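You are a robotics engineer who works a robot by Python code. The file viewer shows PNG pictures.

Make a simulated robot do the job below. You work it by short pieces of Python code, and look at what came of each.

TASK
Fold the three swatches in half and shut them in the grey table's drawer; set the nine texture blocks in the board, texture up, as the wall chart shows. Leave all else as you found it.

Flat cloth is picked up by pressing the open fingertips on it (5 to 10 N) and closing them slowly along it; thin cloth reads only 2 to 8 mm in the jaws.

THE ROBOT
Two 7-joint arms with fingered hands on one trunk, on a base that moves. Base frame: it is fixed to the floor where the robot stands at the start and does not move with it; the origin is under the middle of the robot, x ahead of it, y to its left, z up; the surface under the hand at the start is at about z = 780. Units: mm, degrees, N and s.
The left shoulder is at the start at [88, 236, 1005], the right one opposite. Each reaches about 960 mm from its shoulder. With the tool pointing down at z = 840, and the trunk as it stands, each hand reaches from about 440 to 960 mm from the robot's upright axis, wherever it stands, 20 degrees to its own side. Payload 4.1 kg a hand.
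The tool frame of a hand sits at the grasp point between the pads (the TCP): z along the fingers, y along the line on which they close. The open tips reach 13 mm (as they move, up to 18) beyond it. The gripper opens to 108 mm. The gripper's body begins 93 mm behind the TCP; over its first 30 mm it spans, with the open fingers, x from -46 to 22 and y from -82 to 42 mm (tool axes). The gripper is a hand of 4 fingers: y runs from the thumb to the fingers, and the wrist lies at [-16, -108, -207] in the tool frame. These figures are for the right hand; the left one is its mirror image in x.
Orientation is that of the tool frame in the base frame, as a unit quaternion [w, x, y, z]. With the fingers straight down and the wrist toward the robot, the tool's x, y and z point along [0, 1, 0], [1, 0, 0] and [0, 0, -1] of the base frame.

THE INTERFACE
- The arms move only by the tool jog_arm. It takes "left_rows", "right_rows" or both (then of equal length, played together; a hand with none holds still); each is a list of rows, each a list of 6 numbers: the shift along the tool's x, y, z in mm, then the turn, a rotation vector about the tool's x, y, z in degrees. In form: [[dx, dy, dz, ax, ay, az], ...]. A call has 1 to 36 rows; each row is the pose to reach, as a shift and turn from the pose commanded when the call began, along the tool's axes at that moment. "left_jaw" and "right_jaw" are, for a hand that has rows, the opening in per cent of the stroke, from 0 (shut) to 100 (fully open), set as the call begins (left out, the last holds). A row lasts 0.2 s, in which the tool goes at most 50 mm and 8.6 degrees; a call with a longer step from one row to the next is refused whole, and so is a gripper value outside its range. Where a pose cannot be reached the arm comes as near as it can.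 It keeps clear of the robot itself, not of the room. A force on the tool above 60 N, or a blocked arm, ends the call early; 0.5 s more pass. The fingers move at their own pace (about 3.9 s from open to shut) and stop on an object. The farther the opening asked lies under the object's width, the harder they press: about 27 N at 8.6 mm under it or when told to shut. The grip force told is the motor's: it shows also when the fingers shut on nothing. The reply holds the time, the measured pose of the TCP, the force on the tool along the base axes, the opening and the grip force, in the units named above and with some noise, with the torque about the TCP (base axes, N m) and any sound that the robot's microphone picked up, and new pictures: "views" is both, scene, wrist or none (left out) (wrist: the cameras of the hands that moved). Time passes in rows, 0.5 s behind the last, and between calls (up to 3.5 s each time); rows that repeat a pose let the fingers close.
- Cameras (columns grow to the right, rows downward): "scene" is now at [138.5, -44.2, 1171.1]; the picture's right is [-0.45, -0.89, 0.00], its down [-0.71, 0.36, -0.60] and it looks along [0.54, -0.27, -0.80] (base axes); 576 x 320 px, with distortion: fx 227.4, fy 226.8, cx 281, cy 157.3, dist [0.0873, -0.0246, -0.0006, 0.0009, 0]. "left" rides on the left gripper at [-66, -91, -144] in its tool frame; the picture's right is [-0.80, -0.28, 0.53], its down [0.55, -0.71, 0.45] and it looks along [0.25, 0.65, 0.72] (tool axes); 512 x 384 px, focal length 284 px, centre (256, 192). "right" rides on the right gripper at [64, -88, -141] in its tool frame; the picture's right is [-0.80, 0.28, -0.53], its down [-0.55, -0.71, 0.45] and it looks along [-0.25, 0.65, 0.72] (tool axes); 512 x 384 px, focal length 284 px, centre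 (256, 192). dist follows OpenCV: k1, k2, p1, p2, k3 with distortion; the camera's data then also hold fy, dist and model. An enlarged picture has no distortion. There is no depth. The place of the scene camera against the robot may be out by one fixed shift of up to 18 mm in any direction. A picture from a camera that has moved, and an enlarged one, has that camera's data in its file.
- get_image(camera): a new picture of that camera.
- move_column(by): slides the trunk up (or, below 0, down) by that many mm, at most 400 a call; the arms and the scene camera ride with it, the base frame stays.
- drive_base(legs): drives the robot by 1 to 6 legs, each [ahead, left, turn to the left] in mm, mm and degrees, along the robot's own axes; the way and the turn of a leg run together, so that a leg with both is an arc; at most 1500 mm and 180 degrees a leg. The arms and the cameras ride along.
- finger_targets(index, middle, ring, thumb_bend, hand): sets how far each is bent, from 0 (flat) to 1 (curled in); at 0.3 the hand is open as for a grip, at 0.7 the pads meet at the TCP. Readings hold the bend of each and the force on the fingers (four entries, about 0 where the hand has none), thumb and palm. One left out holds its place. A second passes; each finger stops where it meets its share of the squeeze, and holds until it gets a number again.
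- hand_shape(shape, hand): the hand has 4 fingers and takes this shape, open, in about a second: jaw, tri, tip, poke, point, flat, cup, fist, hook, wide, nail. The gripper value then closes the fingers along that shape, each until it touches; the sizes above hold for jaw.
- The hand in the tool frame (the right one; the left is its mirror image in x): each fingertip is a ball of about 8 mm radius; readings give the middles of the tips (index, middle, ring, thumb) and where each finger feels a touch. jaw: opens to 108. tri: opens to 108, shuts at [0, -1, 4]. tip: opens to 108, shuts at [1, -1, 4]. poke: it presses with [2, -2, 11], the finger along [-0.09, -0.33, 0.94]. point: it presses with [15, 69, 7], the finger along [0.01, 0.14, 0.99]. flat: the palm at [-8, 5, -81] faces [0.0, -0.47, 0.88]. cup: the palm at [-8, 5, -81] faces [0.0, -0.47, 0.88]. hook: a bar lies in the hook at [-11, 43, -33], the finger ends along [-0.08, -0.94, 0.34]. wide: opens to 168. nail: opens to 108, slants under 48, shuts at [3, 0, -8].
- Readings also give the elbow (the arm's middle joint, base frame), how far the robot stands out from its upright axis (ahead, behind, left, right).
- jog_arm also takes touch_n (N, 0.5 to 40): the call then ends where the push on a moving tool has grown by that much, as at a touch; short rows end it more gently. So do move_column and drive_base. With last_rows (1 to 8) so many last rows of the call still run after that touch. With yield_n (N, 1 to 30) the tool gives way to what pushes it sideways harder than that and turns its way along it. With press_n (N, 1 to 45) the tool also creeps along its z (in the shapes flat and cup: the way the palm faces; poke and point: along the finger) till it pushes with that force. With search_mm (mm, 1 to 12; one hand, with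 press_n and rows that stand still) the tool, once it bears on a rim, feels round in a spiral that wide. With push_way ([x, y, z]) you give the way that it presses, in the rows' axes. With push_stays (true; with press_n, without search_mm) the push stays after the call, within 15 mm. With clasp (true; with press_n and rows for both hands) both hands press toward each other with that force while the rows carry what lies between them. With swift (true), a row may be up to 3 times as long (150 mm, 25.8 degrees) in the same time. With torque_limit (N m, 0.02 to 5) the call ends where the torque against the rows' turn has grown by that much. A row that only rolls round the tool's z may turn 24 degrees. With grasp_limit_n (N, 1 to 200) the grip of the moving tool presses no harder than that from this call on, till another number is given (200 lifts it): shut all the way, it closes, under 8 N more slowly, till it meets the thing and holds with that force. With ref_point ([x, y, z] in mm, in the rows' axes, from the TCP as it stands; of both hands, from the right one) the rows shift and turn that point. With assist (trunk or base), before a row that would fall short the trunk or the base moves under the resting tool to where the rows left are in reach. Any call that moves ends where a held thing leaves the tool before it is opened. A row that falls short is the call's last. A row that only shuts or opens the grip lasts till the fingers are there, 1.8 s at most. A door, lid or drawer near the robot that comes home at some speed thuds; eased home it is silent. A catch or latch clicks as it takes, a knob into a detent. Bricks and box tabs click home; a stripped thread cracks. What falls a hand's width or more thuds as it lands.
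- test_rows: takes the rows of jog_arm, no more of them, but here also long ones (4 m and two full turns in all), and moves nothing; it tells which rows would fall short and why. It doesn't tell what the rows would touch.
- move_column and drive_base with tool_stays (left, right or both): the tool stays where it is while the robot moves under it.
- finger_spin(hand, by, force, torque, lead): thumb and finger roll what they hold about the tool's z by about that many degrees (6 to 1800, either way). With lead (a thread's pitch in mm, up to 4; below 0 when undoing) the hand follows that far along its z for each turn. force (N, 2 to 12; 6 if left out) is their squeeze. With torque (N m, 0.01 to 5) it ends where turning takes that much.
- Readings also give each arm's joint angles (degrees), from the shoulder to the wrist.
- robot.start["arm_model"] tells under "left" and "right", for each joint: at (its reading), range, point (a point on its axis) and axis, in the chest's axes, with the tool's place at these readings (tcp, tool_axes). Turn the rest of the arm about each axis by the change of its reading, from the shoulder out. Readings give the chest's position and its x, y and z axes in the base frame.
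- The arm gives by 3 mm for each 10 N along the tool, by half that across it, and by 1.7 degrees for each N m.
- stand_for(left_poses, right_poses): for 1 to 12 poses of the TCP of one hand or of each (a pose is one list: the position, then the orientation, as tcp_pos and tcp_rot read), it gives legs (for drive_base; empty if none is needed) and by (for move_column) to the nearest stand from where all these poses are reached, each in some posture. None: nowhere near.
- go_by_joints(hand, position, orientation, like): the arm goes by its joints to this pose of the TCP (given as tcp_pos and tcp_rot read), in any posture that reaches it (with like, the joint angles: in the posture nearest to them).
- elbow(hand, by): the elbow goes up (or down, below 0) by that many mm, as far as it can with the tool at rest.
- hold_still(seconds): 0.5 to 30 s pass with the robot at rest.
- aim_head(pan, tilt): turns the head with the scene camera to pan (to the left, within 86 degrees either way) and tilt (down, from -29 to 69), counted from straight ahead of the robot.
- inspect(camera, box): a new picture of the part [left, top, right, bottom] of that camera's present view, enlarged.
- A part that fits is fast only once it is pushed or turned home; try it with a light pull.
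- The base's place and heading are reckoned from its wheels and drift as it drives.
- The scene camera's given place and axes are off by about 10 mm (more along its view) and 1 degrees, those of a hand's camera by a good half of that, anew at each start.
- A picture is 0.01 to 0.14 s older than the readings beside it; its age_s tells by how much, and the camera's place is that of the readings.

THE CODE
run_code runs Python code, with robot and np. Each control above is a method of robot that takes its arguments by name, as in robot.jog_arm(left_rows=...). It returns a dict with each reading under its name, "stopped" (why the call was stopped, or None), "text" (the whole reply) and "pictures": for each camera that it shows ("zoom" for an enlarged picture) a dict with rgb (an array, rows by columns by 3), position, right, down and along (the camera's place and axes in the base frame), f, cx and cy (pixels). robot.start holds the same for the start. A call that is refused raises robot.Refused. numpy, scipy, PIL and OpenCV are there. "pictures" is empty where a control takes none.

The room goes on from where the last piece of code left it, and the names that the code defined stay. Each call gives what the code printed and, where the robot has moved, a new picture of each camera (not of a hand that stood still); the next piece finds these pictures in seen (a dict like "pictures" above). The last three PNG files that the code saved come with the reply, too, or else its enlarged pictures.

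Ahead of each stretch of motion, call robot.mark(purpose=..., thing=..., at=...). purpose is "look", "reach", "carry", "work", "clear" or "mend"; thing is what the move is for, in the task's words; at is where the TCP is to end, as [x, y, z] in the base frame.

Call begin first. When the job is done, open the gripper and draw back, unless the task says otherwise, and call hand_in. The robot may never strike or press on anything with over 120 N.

Request:
begin()

```text
The code runs in /workdir/runs/start0.
t: 0.0
left_tcp_pos: [687.0, 74.4, 796.5]
left_tcp_rot: [-0.001, 0.706, 0.708, -0.001]
left_ft_force: [0.0, 0.0, 0.0]
left_torque: [0.0, 0.0, 0.0]
left_opening: 107.5
left_finger_force: 0.1
left_shape: jaw
left_bend: [0.3, 0.3, 0.3, 0.3]
left_finger forces: [0.0, 0.1, 0.0, 0.0, 0.0, 0.1]
left_fingertips: [[-9.7, 60.9, 3.9], [10.2, 61.5, 4.7], [28.2, 61.7, 0.6], [7.5, -61.0, 1.7]]
left_joint angles: [57.7, 28.6, -26.7, 94.6, -148.7, 99.8, -138.2]
left_elbow: [423.0, 348.0, 853.0]
right_tcp_pos: [453.9, -499.5, 828.1]
right_tcp_rot: [0.001, 0.705, 0.709, -0.001]
right_ft_force: [0.0, 0.0, 0.0]
right_torque: [0.0, 0.0, 0.0]
right_opening: 108.0
right_finger_force: 0.1
right_shape: jaw
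right_bend: [0.3, 0.3, 0.3, 0.3]
right_finger forces: [0.1, 0.0, 0.0, 0.1, 0.0, 0.0]
right_fingertips: [[9.1, 61.0, 4.4], [-9.9, 62.3, 3.9], [-27.2, 61.0, -0.1], [-7.1, -61.1, 2.1]]
right_joint angles: [2.7, 135.9, -45.3, 124.5, -7.1, 1.5, 127.8]
right_elbow: [85.0, -521.0, 1256.0]
trunk travel left (down, up): [-502.0, 438.0]
robot x, y, heading: [-1.8, -2.6, 0.3]
stands out: [770.0, 290.0, 430.0, 620.0]
chest position: [3.4, -1.4, 994.9]
chest axes: [[1.0, 0.0, -0.0034], [0.0, 1.0, 0.0014], [0.0034, -0.0014, 1.0]]
head pan, tilt: [-26.7, 52.6]
at 0 s; pictures: scene, right, left
```

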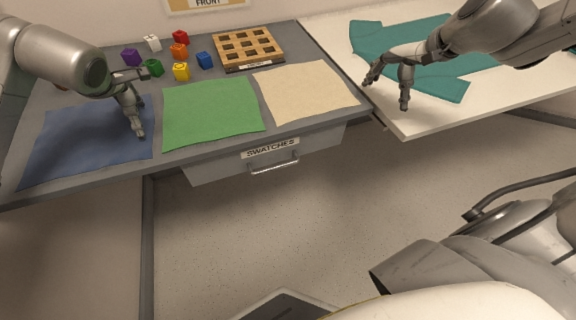

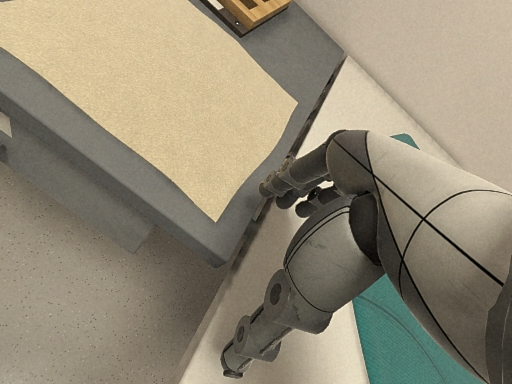

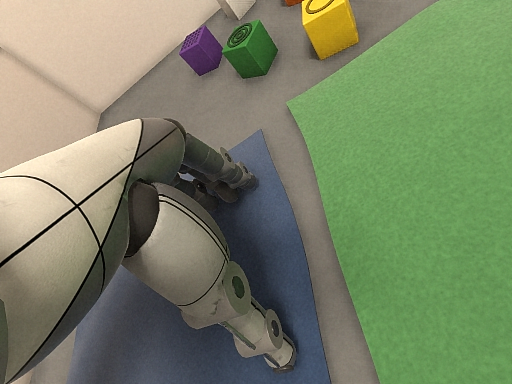

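```python
import numpy as np, cv2, json
from PIL import Image
print(robot.start.keys())
print(robot.start['arm_model'])
for k,v in robot.start['pictures'].items():
    print(k,{a:b for a,b in v.items() if a!='rgb'})
def save(p,name,scale=1):
    im=Image.fromarray(np.asarray(p['rgb']).astype(np.uint8))
    if scale!=1: im=im.resize((im.width*scale,im.height*scale),Image.LANCZOS)
    im.save(name)
r=robot.inspect(camera='scene',box=[100,0,300,100])
print(r['text'])
z=r['pictures']['zoom']; print({a:b for a,b in z.items() if a!='rgb'}, z['rgb'].shape)
save(z,'z1.png')
save(robot.start['pictures']['scene'],'s0.png',2)
```

```text
dict_keys(['stopped', 'text', 't', 'left_tcp_pos', 'left_tcp_rot', 'left_ft_force', 'left_torque', 'left_opening', 'left_finger_force', 'left_shape', 'left_bend', 'left_finger forces', 'left_fingertips', 'left_joint angles', 'left_elbow', 'right_tcp_pos', 'right_tcp_rot', 'right_ft_force', 'right_torque', 'right_opening', 'right_finger_force', 'right_shape', 'right_bend', 'right_finger forces', 'right_fingertips', 'right_joint angles', 'right_elbow', 'trunk travel left (down, up)', 'robot x, y, heading', 'stands out', 'chest position', 'chest axes', 'head pan, tilt', 'pictures', 'arm_model'])
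{'left': {'at': [57.75, 28.55, -26.72, 94.61, -148.66, 99.84, -138.2], 'range': [[-66.0, 170.0], [-23.0, 147.0], [-147.0, 147.0], [2.0, 144.0], [-164.0, 164.0], [-115.0, 115.0], [-172.0, 172.0]], 'point': [[66.6, 167.0, 0.3], [85.0, 237.7, 10.0], [180.4, 277.0, -40.5], [420.3, 348.8, -140.9], [498.7, 288.8, -91.8], [572.2, 93.1, 12.7], [605.5, 93.0, -31.0]], 'axis': [[0.001, -0.9558, -0.2942], [0.5309, -0.2488, 0.8101], [-0.8306, -0.3423, 0.4392], [-0.0887, -0.6974, -0.7112], [-0.4813, 0.6551, -0.5824], [0.5294, 0.7468, 0.4026], [-0.6061, 0.0009, 0.7954]], 'slides': [False, False, False, False, False, False, False], 'tcp': [681.6, 76.6, -193.6], 'tool_axes': [[-0.001, 1.0, -0.0019], [1.0, 0.001, 0.0054], [0.0054, -0.0019, -1.0]]}, 'right': {'at': [2.73, 135.94, -45.3, 124.46, -7.13, 1.47, 127.84], 'range': [[-66.0, 170.0], [-23.0, 147.0], [-147.0, 147.0], [2.0, 144.0], [-164.0, 164.0], [-115.0, 115.0], [-172.0, 172.0]], 'point': [[66.6, -164.3, 0.8], [67.6, -237.9, 0.9], [64.7, -317.6, 83.5], [81.1, -519.6, 261.7], [158.9, -548.8, 189.3], [338.7, -513.1, 44.3], [372.1, -513.1, 0.5]], 'axis': [[-0.001, -0.9549, 0.2968], [-0.9987, -0.0141, -0.0489], [-0.0254, -0.6945, 0.719], [0.6789, 0.516, 0.5224], [0.6194, -0.0205, -0.7848], [0.6247, 0.6183, 0.4769], [0.607, -0.0003, -0.7947]], 'slides': [False, False, False, False, False, False, False], 'tcp': [448.2, -497.2, -162.1], 'tool_axes': [[-0.0046, 1.0, -0.0039], [1.0, 0.0047, 0.0065], [0.0065, -0.0039, -1.0]]}}
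scene {'position': array([ 138.5,  -44.2, 1171.1]), 'right': array([-4.498e-01, -8.931e-01,  3.000e-04]), 'down': array([-0.7117,  0.3582, -0.6043]), 'along': array([ 0.5396, -0.272 , -0.7968]), 'f': 227.4, 'cx': 281.0, 'cy': 157.3, 'fy': 226.8, 'dist': array([ 0.0873, -0.0246, -0.0006,  0.0009,  0.    ]), 'model': 'radial', 'age_s': 0.046}
right {'position': array([ 365.7, -435.2,  968.9]), 'right': array([ 0.2884, -0.7954,  0.5332]), 'down': array([-0.7039, -0.5536, -0.4451]), 'along': array([ 0.6492, -0.2469, -0.7195]), 'f': 283.8, 'cx': 256.0, 'cy': 192.0, 'age_s': 0.031}
left {'position': array([595.2,   8.8, 941.7]), 'right': array([-0.2837, -0.7981, -0.5316]), 'down': array([-0.708 ,  0.5482, -0.4451]), 'along': array([ 0.6468,  0.2501, -0.7205]), 'f': 283.8, 'cx': 256.0, 'cy': 192.0, 'age_s': 0.024}
3.00 times; it has an f, cx and cy of its own
{'position': array([ 138.5,  -44.2, 1171.1]), 'right': array([-4.498e-01, -8.931e-01,  3.000e-04]), 'down': array([-0.7117,  0.3582, -0.6043]), 'along': array([ 0.5396, -0.272 , -0.7968]), 'f': 681.3, 'cx': 519.3, 'cy': 470.2, 'age_s': 0.046} (320, 576, 3)
at 0 s; pictures: z1.png, s0.png
```

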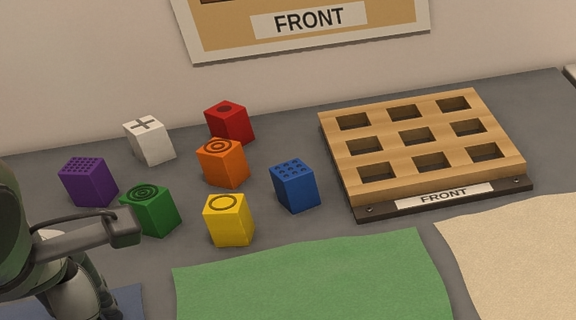

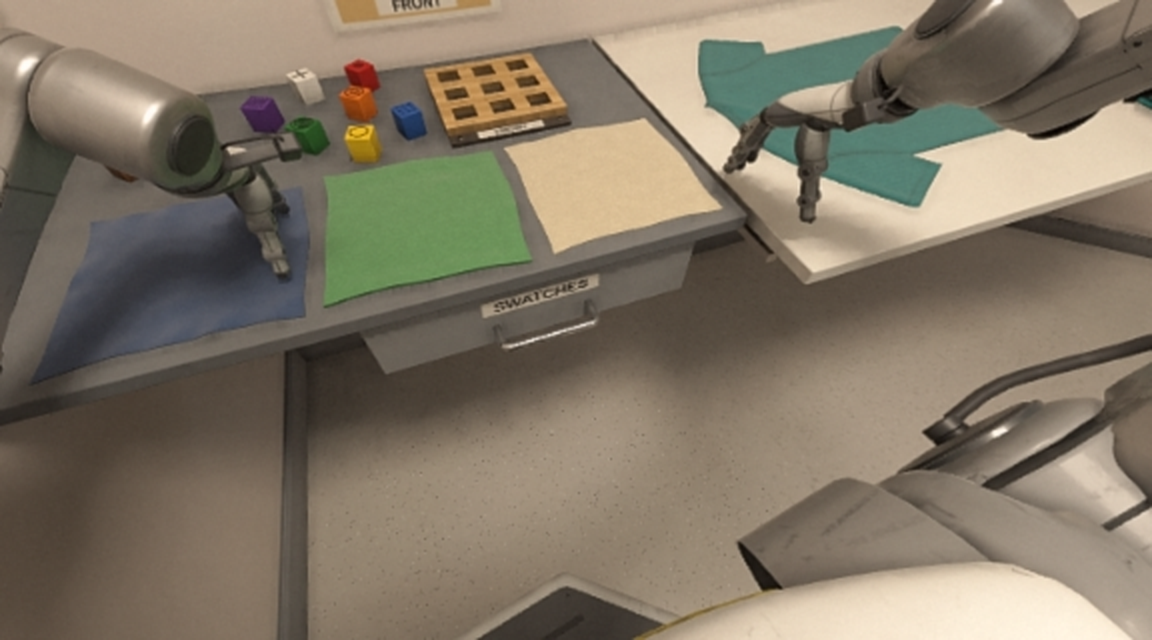

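```python
robot.mark(purpose='look',thing='wall chart',at=[687,74,796])
r=robot.aim_head(pan=-8,tilt=25)
print(r['text'])
S1=r['pictures']['scene']
print({a:b for a,b in S1.items() if a!='rgb'})
save(S1,'s1.png',2)
```

```text
t: 1.3
left_tcp_pos: [687.0, 74.0, 796.5]
left_tcp_rot: [-0.001, 0.706, 0.708, 0.0]
left_ft_force: [-0.4, 0.1, -0.3]
left_torque: [0.0, -0.08, 0.0]
left_opening: 107.5
left_finger_force: 0.1
left_shape: jaw
left_bend: [0.3, 0.3, 0.3, 0.3]
left_finger forces: [0.0, 0.0, 0.1, 0.0, 0.0, 0.1]
left_fingertips: [[-9.7, 60.9, 3.9], [10.2, 61.5, 4.7], [28.2, 61.7, 0.6], [7.5, -61.0, 1.7]]
left_joint angles: [57.8, 28.5, -26.8, 94.5, -148.7, 99.9, -138.2]
left_elbow: [424.0, 347.0, 853.0]
right_tcp_pos: [454.2, -499.8, 827.7]
right_tcp_rot: [-0.001, 0.705, 0.709, -0.001]
right_ft_force: [-0.1, 0.2, 0.2]
right_torque: [0.04, 0.07, -0.09]
right_opening: 108.0
right_finger_force: 0.1
right_shape: jaw
right_bend: [0.3, 0.3, 0.3, 0.3]
right_finger forces: [0.1, 0.1, 0.0, 0.1, 0.0, 0.0]
right_fingertips: [[9.1, 61.0, 4.4], [-9.9, 62.3, 3.9], [-27.2, 61.0, -0.1], [-7.1, -61.1, 2.1]]
right_joint angles: [2.6, 135.9, -45.2, 124.3, -7.1, 1.6, 127.8]
right_elbow: [86.0, -522.0, 1255.0]
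trunk travel left (down, up): [-502.0, 438.0]
robot x, y, heading: [-1.8, -2.6, 0.3]
stands out: [770.0, 290.0, 430.0, 620.0]
chest position: [3.4, -1.4, 994.9]
chest axes: [[1.0, 0.0, -0.0034], [0.0, 1.0, 0.0014], [0.0034, -0.0014, 1.0]]
head pan, tilt: [-8.0, 24.9]
{'position': array([ 175.2,  -18.6, 1224.3]), 'right': array([-1.385e-01, -9.904e-01, -9.000e-04]), 'down': array([-0.4207,  0.0597, -0.9052]), 'along': array([ 0.8966, -0.125 , -0.4249]), 'f': 227.4, 'cx': 281.0, 'cy': 157.3, 'fy': 226.8, 'dist': array([ 0.0873, -0.0246, -0.0006,  0.0009,  0.    ]), 'model': 'radial', 'age_s': 0.037}
at 1 s; pictures: scene, s1.png
```

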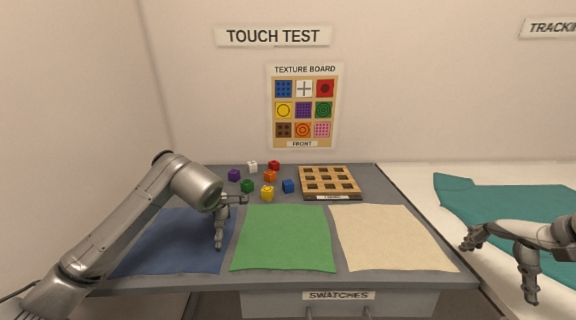

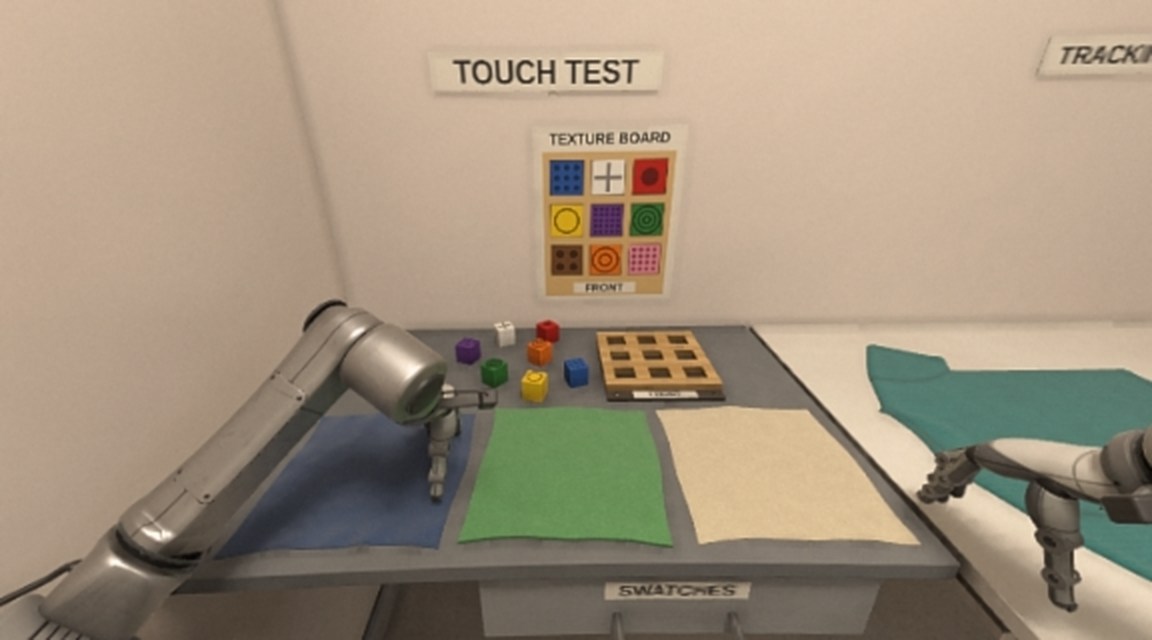

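```python
Z={}
for n,b in [('chart',[225,58,385,150]),('blocks',[205,150,301,204]),('board',[285,155,381,209])]:
    r=robot.inspect(camera='scene',box=b)
    Z[n]=r['pictures']['zoom']; print(r['text'])
    save(Z[n],n+'.png',2)
```

```text
3.53 times; it has an f, cx and cy of its own
5.93 times; it has an f, cx and cy of its own
5.93 times; it has an f, cx and cy of its own
at 1 s; pictures: chart.png, blocks.png, board.png
```

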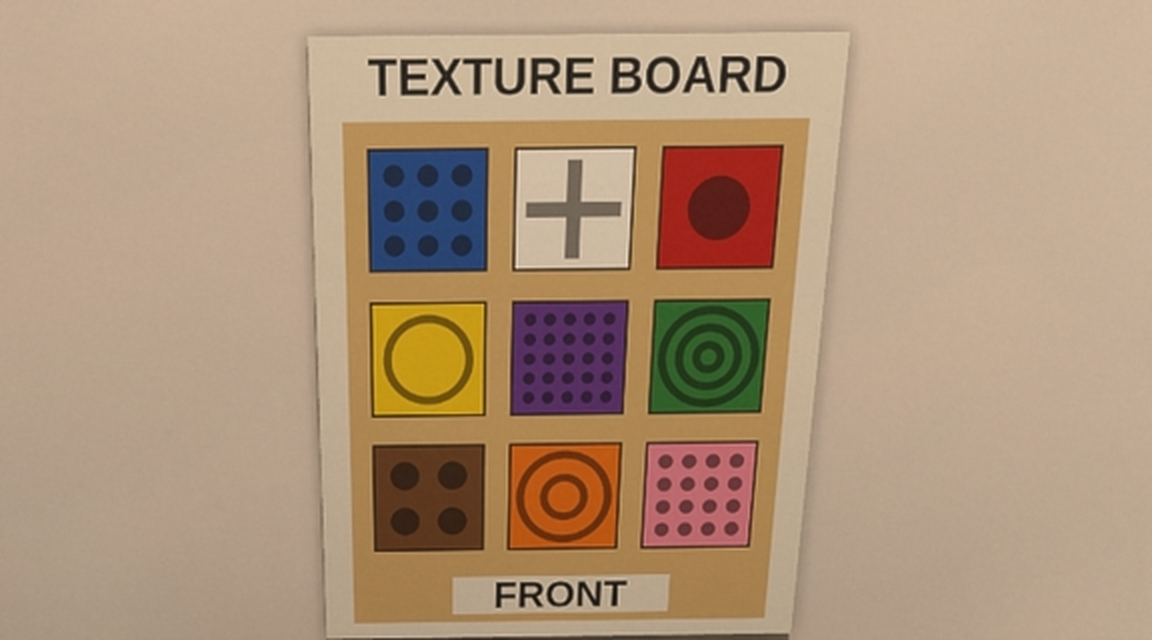

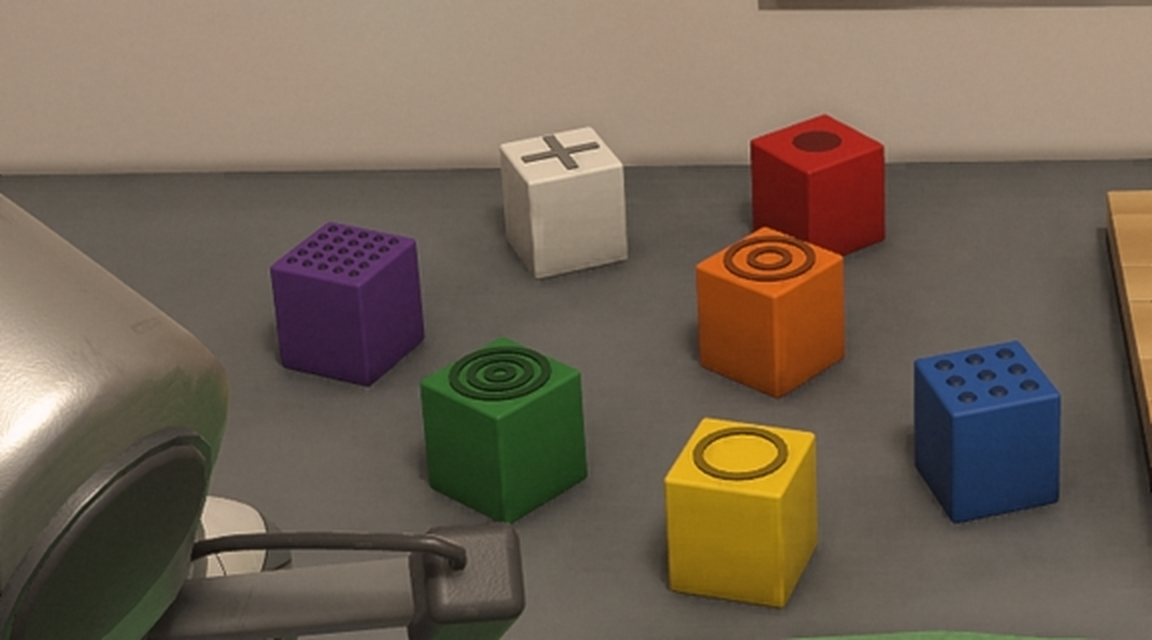

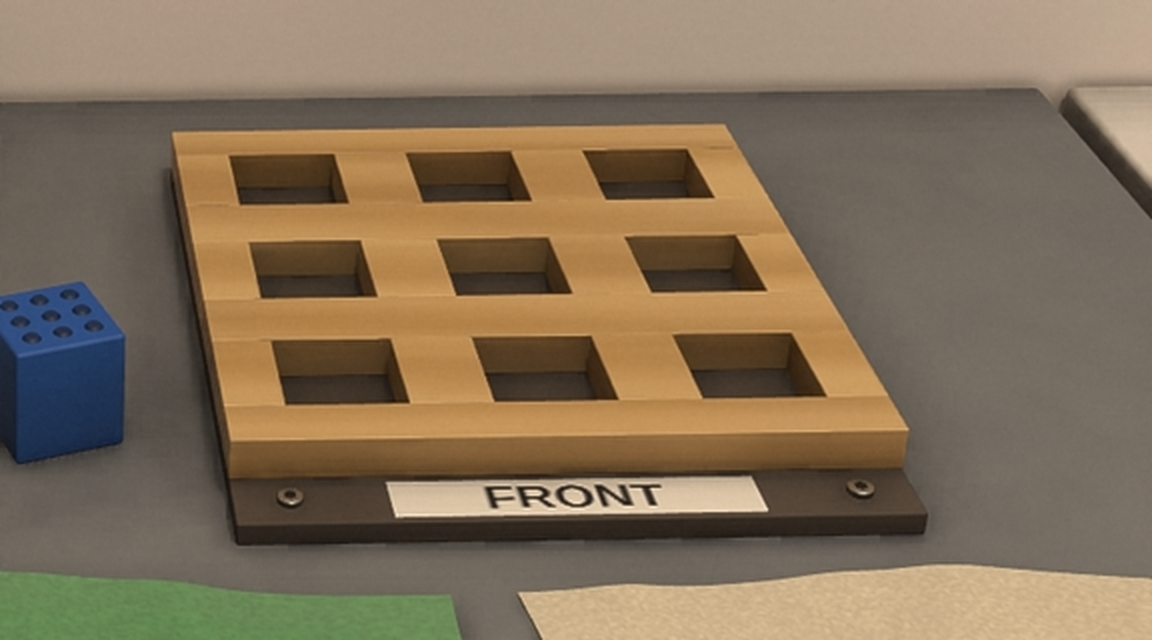

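```python
from scipy.spatial.transform import Rotation as Rot
from scipy.optimize import least_squares
S0=robot.start['pictures']['scene']; L0=robot.start['pictures']['left']; R0=robot.start['pictures']['right']
def KD(p):
    K=np.array([[p['f'],0,p['cx']],[0,p.get('fy',p['f']),p['cy']],[0,0,1.]])
    D=np.array(p['dist'],float) if 'dist' in p else np.zeros(5)
    return K,D
def camR(p): return np.array([p['right'],p['down'],p['along']],float).T
def ray(p,u,v):
    K,D=KD(p)
    xy=cv2.undistortPoints(np.array([[[u,v]]],float),K,D)[0,0]
    d=camR(p)@np.array([xy[0],xy[1],1]); return np.array(p['position'],float),d/np.linalg.norm(d)
def onz(p,u,v,z):
    o,d=ray(p,u,v); return o+d*(z-o[2])/d[2]
def onx(p,u,v,x):
    o,d=ray(p,u,v); return o+d*(x-o[0])/d[0]
def proj(p,X):
    X=np.atleast_2d(np.array(X,float)); K,D=KD(p)
    Xc=(X-np.array(p['position']))@camR(p)
    uv,_=cv2.projectPoints(Xc,np.zeros(3),np.zeros(3),K,D)
    return uv[:,0,:]
def tri(*obs):
    A=np.zeros((3,3));b=np.zeros(3);rs=[]
    for p,u,v in obs:
        o,d=ray(p,u,v);M=np.eye(3)-np.outer(d,d);A+=M;b+=M@o;rs.append((o,M))
    X=np.linalg.solve(A,b); return X,[round(float(np.linalg.norm(M@(X-o))),1) for o,M in rs]
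np.set_printoptions(precision=1,suppress=True,linewidth=160)
# swatch corners
for n,pts in dict(blue=[(222,556),(438,546),(475,414),(320,417)],green=[(459,542),(672,545),(644,410),(497,408)],beige=[(697,541),(919,543),(807,410),(657,410)],table=[(958,565),(750,326),(200,580),(400,328)]).items():
    print(n,[onz(S1,u/2,v/2,780) for u,v in pts])
for n,pts in dict(blue=[(32,382),(305,316),(302,188),(92,222)],green=[(325,305),(530,261),(495,153),(325,177)],beige=[(554,253),(720,209),(643,119),(505,148)],table=[(746,213),(591,39),(0,408)]).items():
    print(n,[onz(S0,u/2,v/2,780) for u,v in pts])
print('L0 green far-left',onz(L0,287,103,780),'blue far right',onz(L0,261,129,780))
print('R0 beige near right',onz(R0,216,221,780),'far right',onz(R0,297,103,780),'table',onz(R0,226,260,780),onz(R0,346,55,780))
print(tri((L0,287,103),(S0,325/2,177/2),(S1,497/2,408/2)))
print(tri((R0,216,221),(S0,720/2,209/2),(S1,919/2,543/2)))
print(tri((R0,297,103),(S0,643/2,119/2),(S1,807/2,410/2)))
B=Z['board']
for n,pts in dict(top=[(173,132),(725,124),(908,429),(230,442)],h1=[(229,156),(334,154),(349,203),(240,205)],h9=[(672,335),(793,333),(827,396),(701,398)]).items():
    print(n,[onz(B,u/2,v/2,805) for u,v in pts])
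print([onz(B,u/2,v/2,780) for u,v in [(238,545),(926,533)]])
save(L0,'l0.png',2);save(R0,'r0.png',2)
```

```text
blue [array([568.5, 288.6, 780. ]), array([542.5,  67. , 780. ]), array([769.2,  35.9, 780. ]), array([798.6, 268.3, 780. ])]
green [array([543.9,  44.8, 780. ]), array([ 508.1, -185.8,  780. ]), array([ 742.2, -228.3,  780. ]), array([779.5,   1.9, 780. ])]
beige [array([ 509.6, -214.8,  780. ]), array([ 481.8, -449.9,  780. ]), array([ 711.5, -478.5,  780. ]), array([ 739.6, -248.5,  780. ])]
table [array([ 454.6, -467.2,  780. ]), array([ 998.5, -541.4,  780. ]), array([543.4, 295.8, 780. ]), array([1094.2,  204.2,  780. ])]
blue [array([551.7, 290.2, 780. ]), array([523.2,  64.7, 780. ]), array([745.3,  34.5, 780. ]), array([778.6, 260.2, 780. ])]
green [array([529.4,  44. , 780. ]), array([ 491.7, -179.8,  780. ]), array([ 711.2, -223.6,  780. ]), array([757. ,   3.7, 780. ])]
beige [array([ 490.8, -211. ,  780. ]), array([ 464.7, -436.2,  780. ]), array([ 689.8, -463.4,  780. ]), array([ 716.3, -241.4,  780. ])]
table [array([ 443.4, -459.9,  780. ]), array([ 967.2, -523. ,  780. ]), array([533. , 310.4, 780. ])]
L0 green far-left [807.2   6.5 780. ] blue far right [799.9  38.1 780. ]
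R0 beige near right [ 486.4 -478.2  780. ] far right [ 708.1 -505.9  780. ] table [ 462.  -498.4  780. ] [ 974.  -565.8  780. ]
(array([929.1,   9.6, 675.9]), [9.9, 8.3, 5.5])
(array([ 511.4, -489.4,  733.5]), [4.1, 6.5, 4.1])
(array([ 754.8, -514. ,  744.3]), [9.0, 9.4, 1.3])
top [array([ 967.8, -198.7,  805. ]), array([ 947.3, -385.6,  805. ]), array([ 763.4, -363.7,  805. ]), array([ 783.5, -176. ,  805. ])]
h1 [array([ 948.2, -213.5,  805. ]), array([ 944.7, -248.4,  805. ]), array([ 911.2, -244.4,  805. ]), array([ 914.9, -209.5,  805. ])]
h9 [array([ 819.9, -317.3,  805. ]), array([ 816. , -352.9,  805. ]), array([ 782.5, -348.5,  805. ]), array([ 786.5, -312.8,  805. ])]
[array([ 770.3, -176.2,  780. ]), array([ 749.1, -366. ,  780. ])]
at 1 s; pictures: l0.png, r0.png
```

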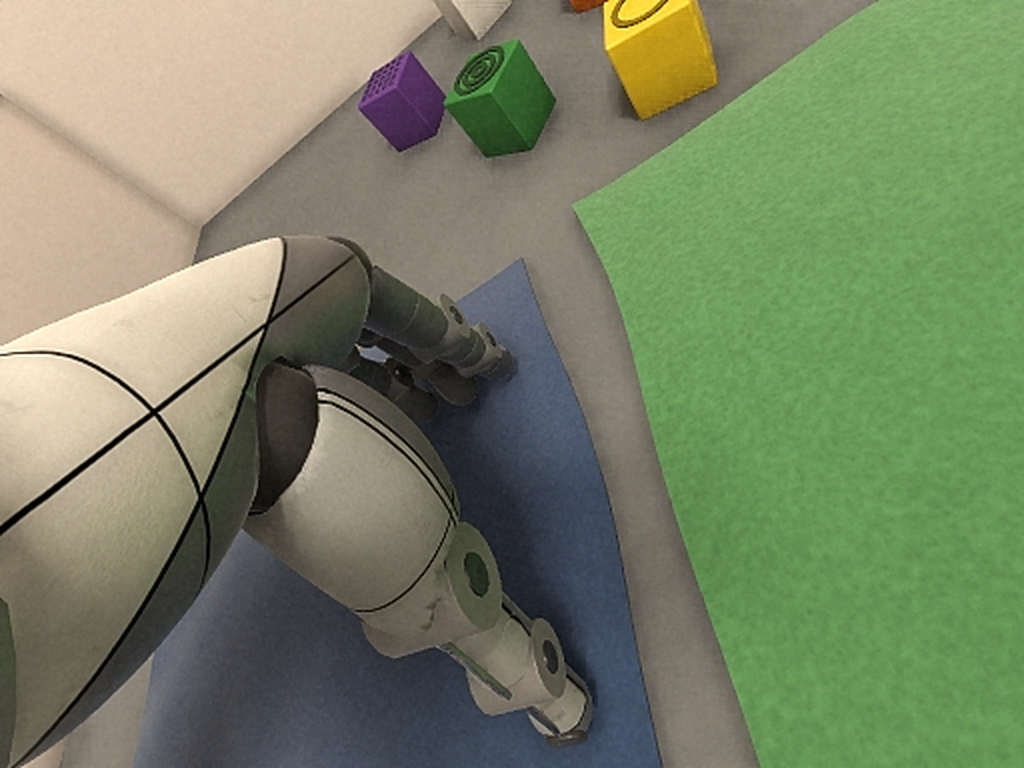

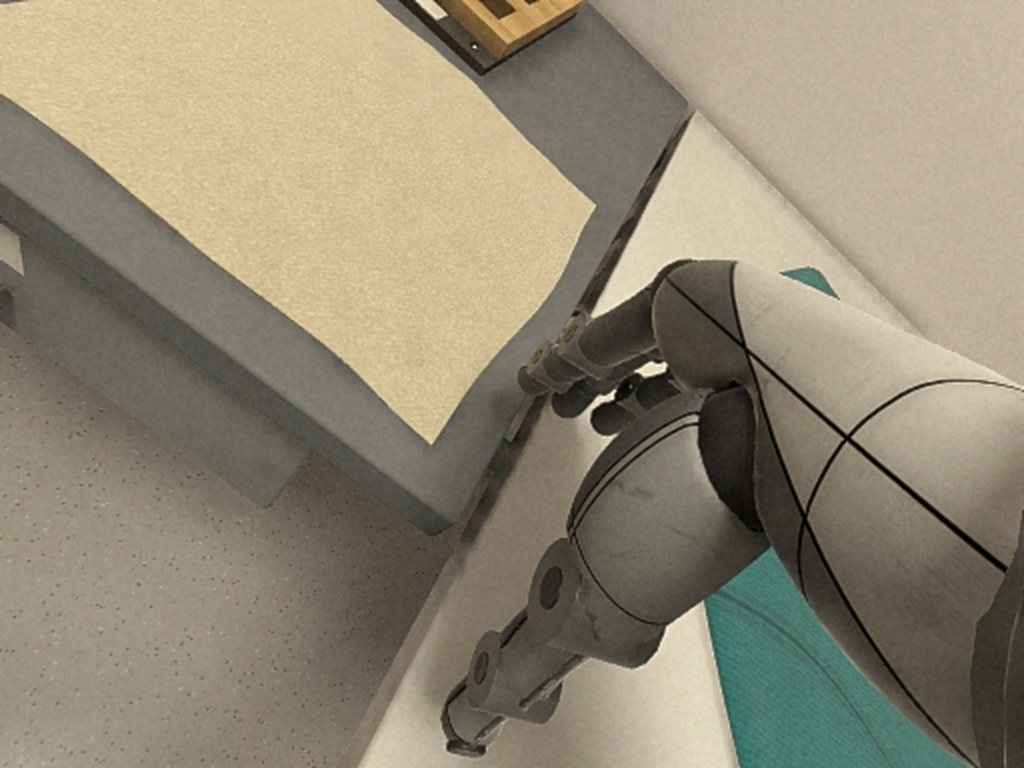

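```python
def q2R(q): return Rot.from_quat([q[1],q[2],q[3],q[0]]).as_matrix()
def R2q(R):
    q=Rot.from_matrix(R).as_quat(); return [float(q[3]),float(q[0]),float(q[1]),float(q[2])]
st=robot.start
def tips(r,h): return np.array(r[h+'_tcp_pos'])+np.array(r[h+'_fingertips'])@q2R(r[h+'_tcp_rot']).T
for h in ['left','right']:
    T=tips(st,h); print(h,T)
    print('S0',proj(S0,T)*2); print('S1',proj(S1,T)*2)
print('L0',proj(L0,tips(st,'left'))*2); print('R0',proj(R0,tips(st,'right'))*2)
from PIL import ImageDraw
def overlay(p,name,pts=(),scale=2,lines=(),crop=None):
    im=Image.fromarray(np.asarray(p['rgb']).astype(np.uint8)); im=im.resize((im.width*scale,im.height*scale),Image.LANCZOS)
    d=ImageDraw.Draw(im)
    if len(pts):
        for u,v in (proj(p,pts)+0.5)*scale-0.5: d.ellipse([u-2,v-2,u+2,v+2],fill=(255,0,0))
    for L in lines:
        uv=(proj(p,L)+0.5)*scale-0.5; d.line([tuple(x) for x in uv],fill=(0,255,255),width=1)
    if crop: im=im.crop(crop)
    im.save(name)
for n,b in [('lt',[195,200,291,254]),('rt',[456,225,576,320]),('drw',[220,270,460,320])]:
    r=robot.inspect(camera='scene',box=b)
    Z[n]=r['pictures']['zoom']
    overlay(Z[n],n+'.png',np.vstack([tips(st,'left'),tips(st,'right')]))
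```

```text
left [[747.9  64.9 792.4]
 [748.5  84.8 791.6]
 [748.6 102.8 795.7]
 [626.   81.7 795. ]]
S0 [[271.3 185. ]
 [254.2 189.4]
 [236.2 190.5]
 [267.7 248.5]]
S1 [[454.1 417.8]
 [440.4 419.3]
 [427.6 418.2]
 [432.2 479.1]]
right [[ 514.8 -490.1  823.7]
 [ 516.3 -509.1  824.2]
 [ 515.1 -526.4  828.3]
 [ 392.8 -507.   826. ]]
S0 [[739.3 146.5]
 [750.5 141.5]
 [763.  135.3]
 [822.4 194.4]]
S1 [[ 939.3  485.8]
 [ 954.3  483.1]
 [ 971.2  479.9]
 [1084.8  589.4]]
L0 [[489.5 355.8]
 [451.  383.9]
 [410.1 403.6]
 [555.7 713.4]]
R0 [[536.4 357.7]
 [576.6 382.2]
 [616.4 404.4]
 [465.6 730. ]]
at 1 s; pictures: lt.png, rt.png, drw.png
```

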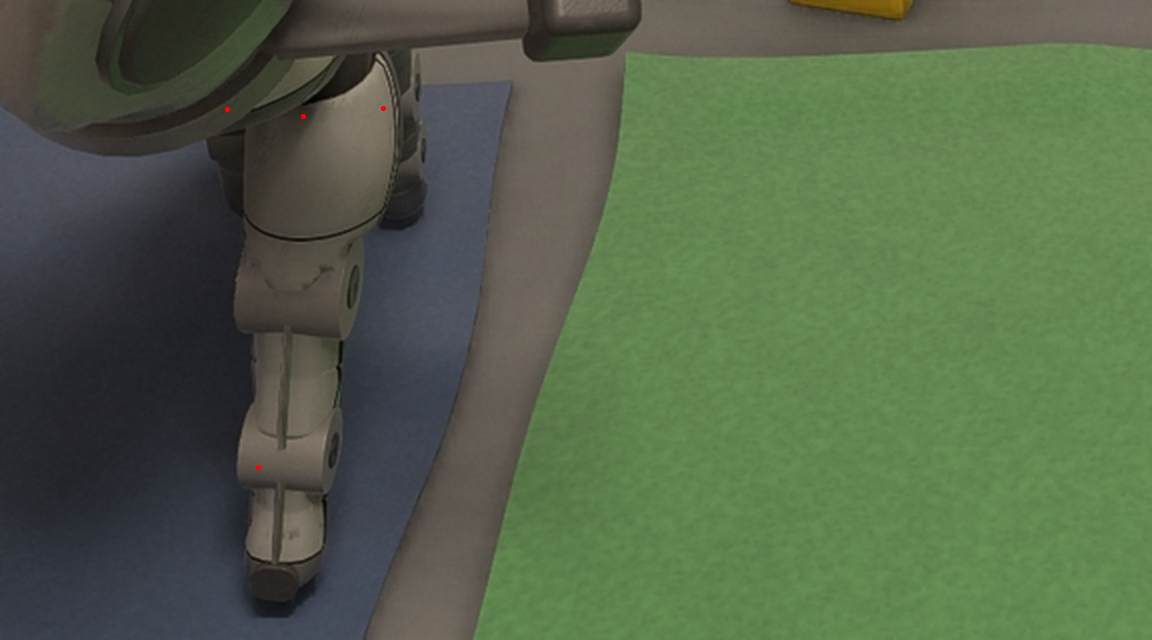

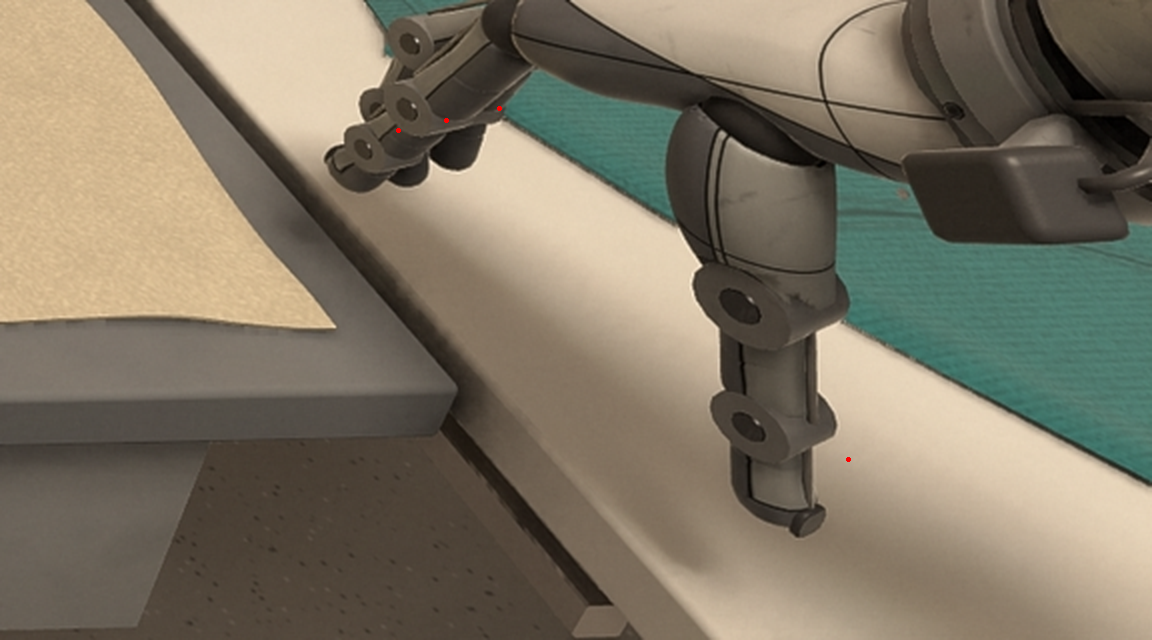

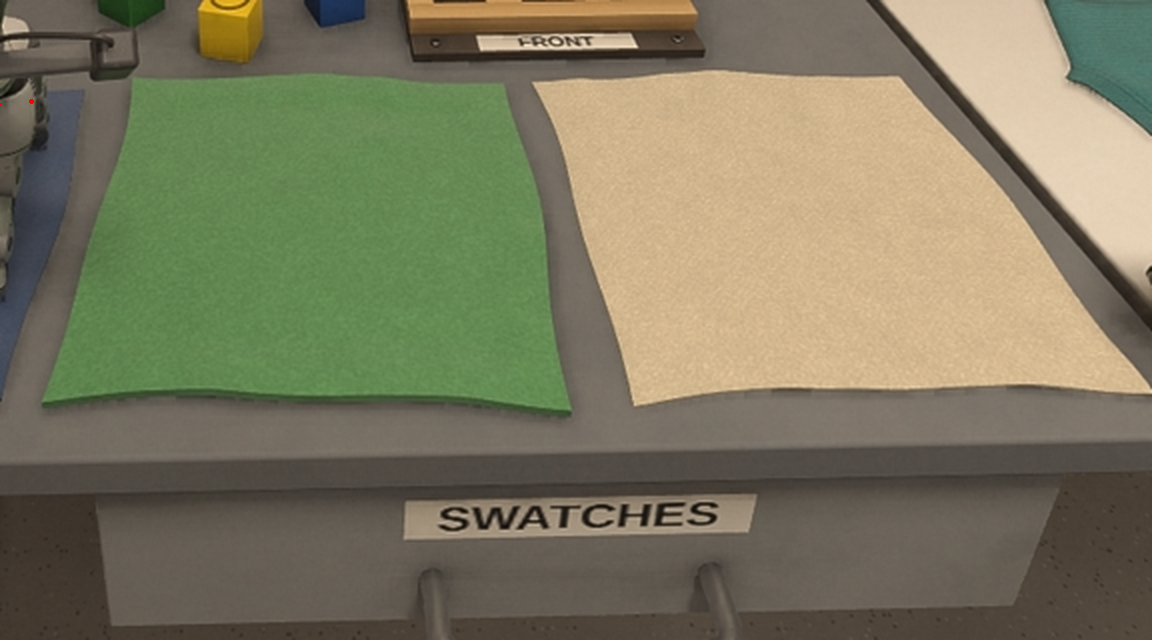

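```python
def zoom(cam,box,name=None,scale=2,pts=()):
    r=robot.inspect(camera=cam,box=[int(round(x)) for x in box]); p=r['pictures']['zoom']; p['cam']=cam
    if name: Z[name]=p; overlay(p,name+'.png',pts,scale)
    return p
p=zoom('left',[170,0,370,150],'La')
p=zoom('right',[190,0,370,135],'Ra')
p=zoom('right',[100,150,340,384],'Rb',pts=tips(st,'right'))
print(Z['La']['rgb'].shape,Z['Rb']['rgb'].shape)
```

```text
(384, 512, 3) (384, 512, 3)
at 1 s; pictures: La.png, Ra.png, Rb.png
```

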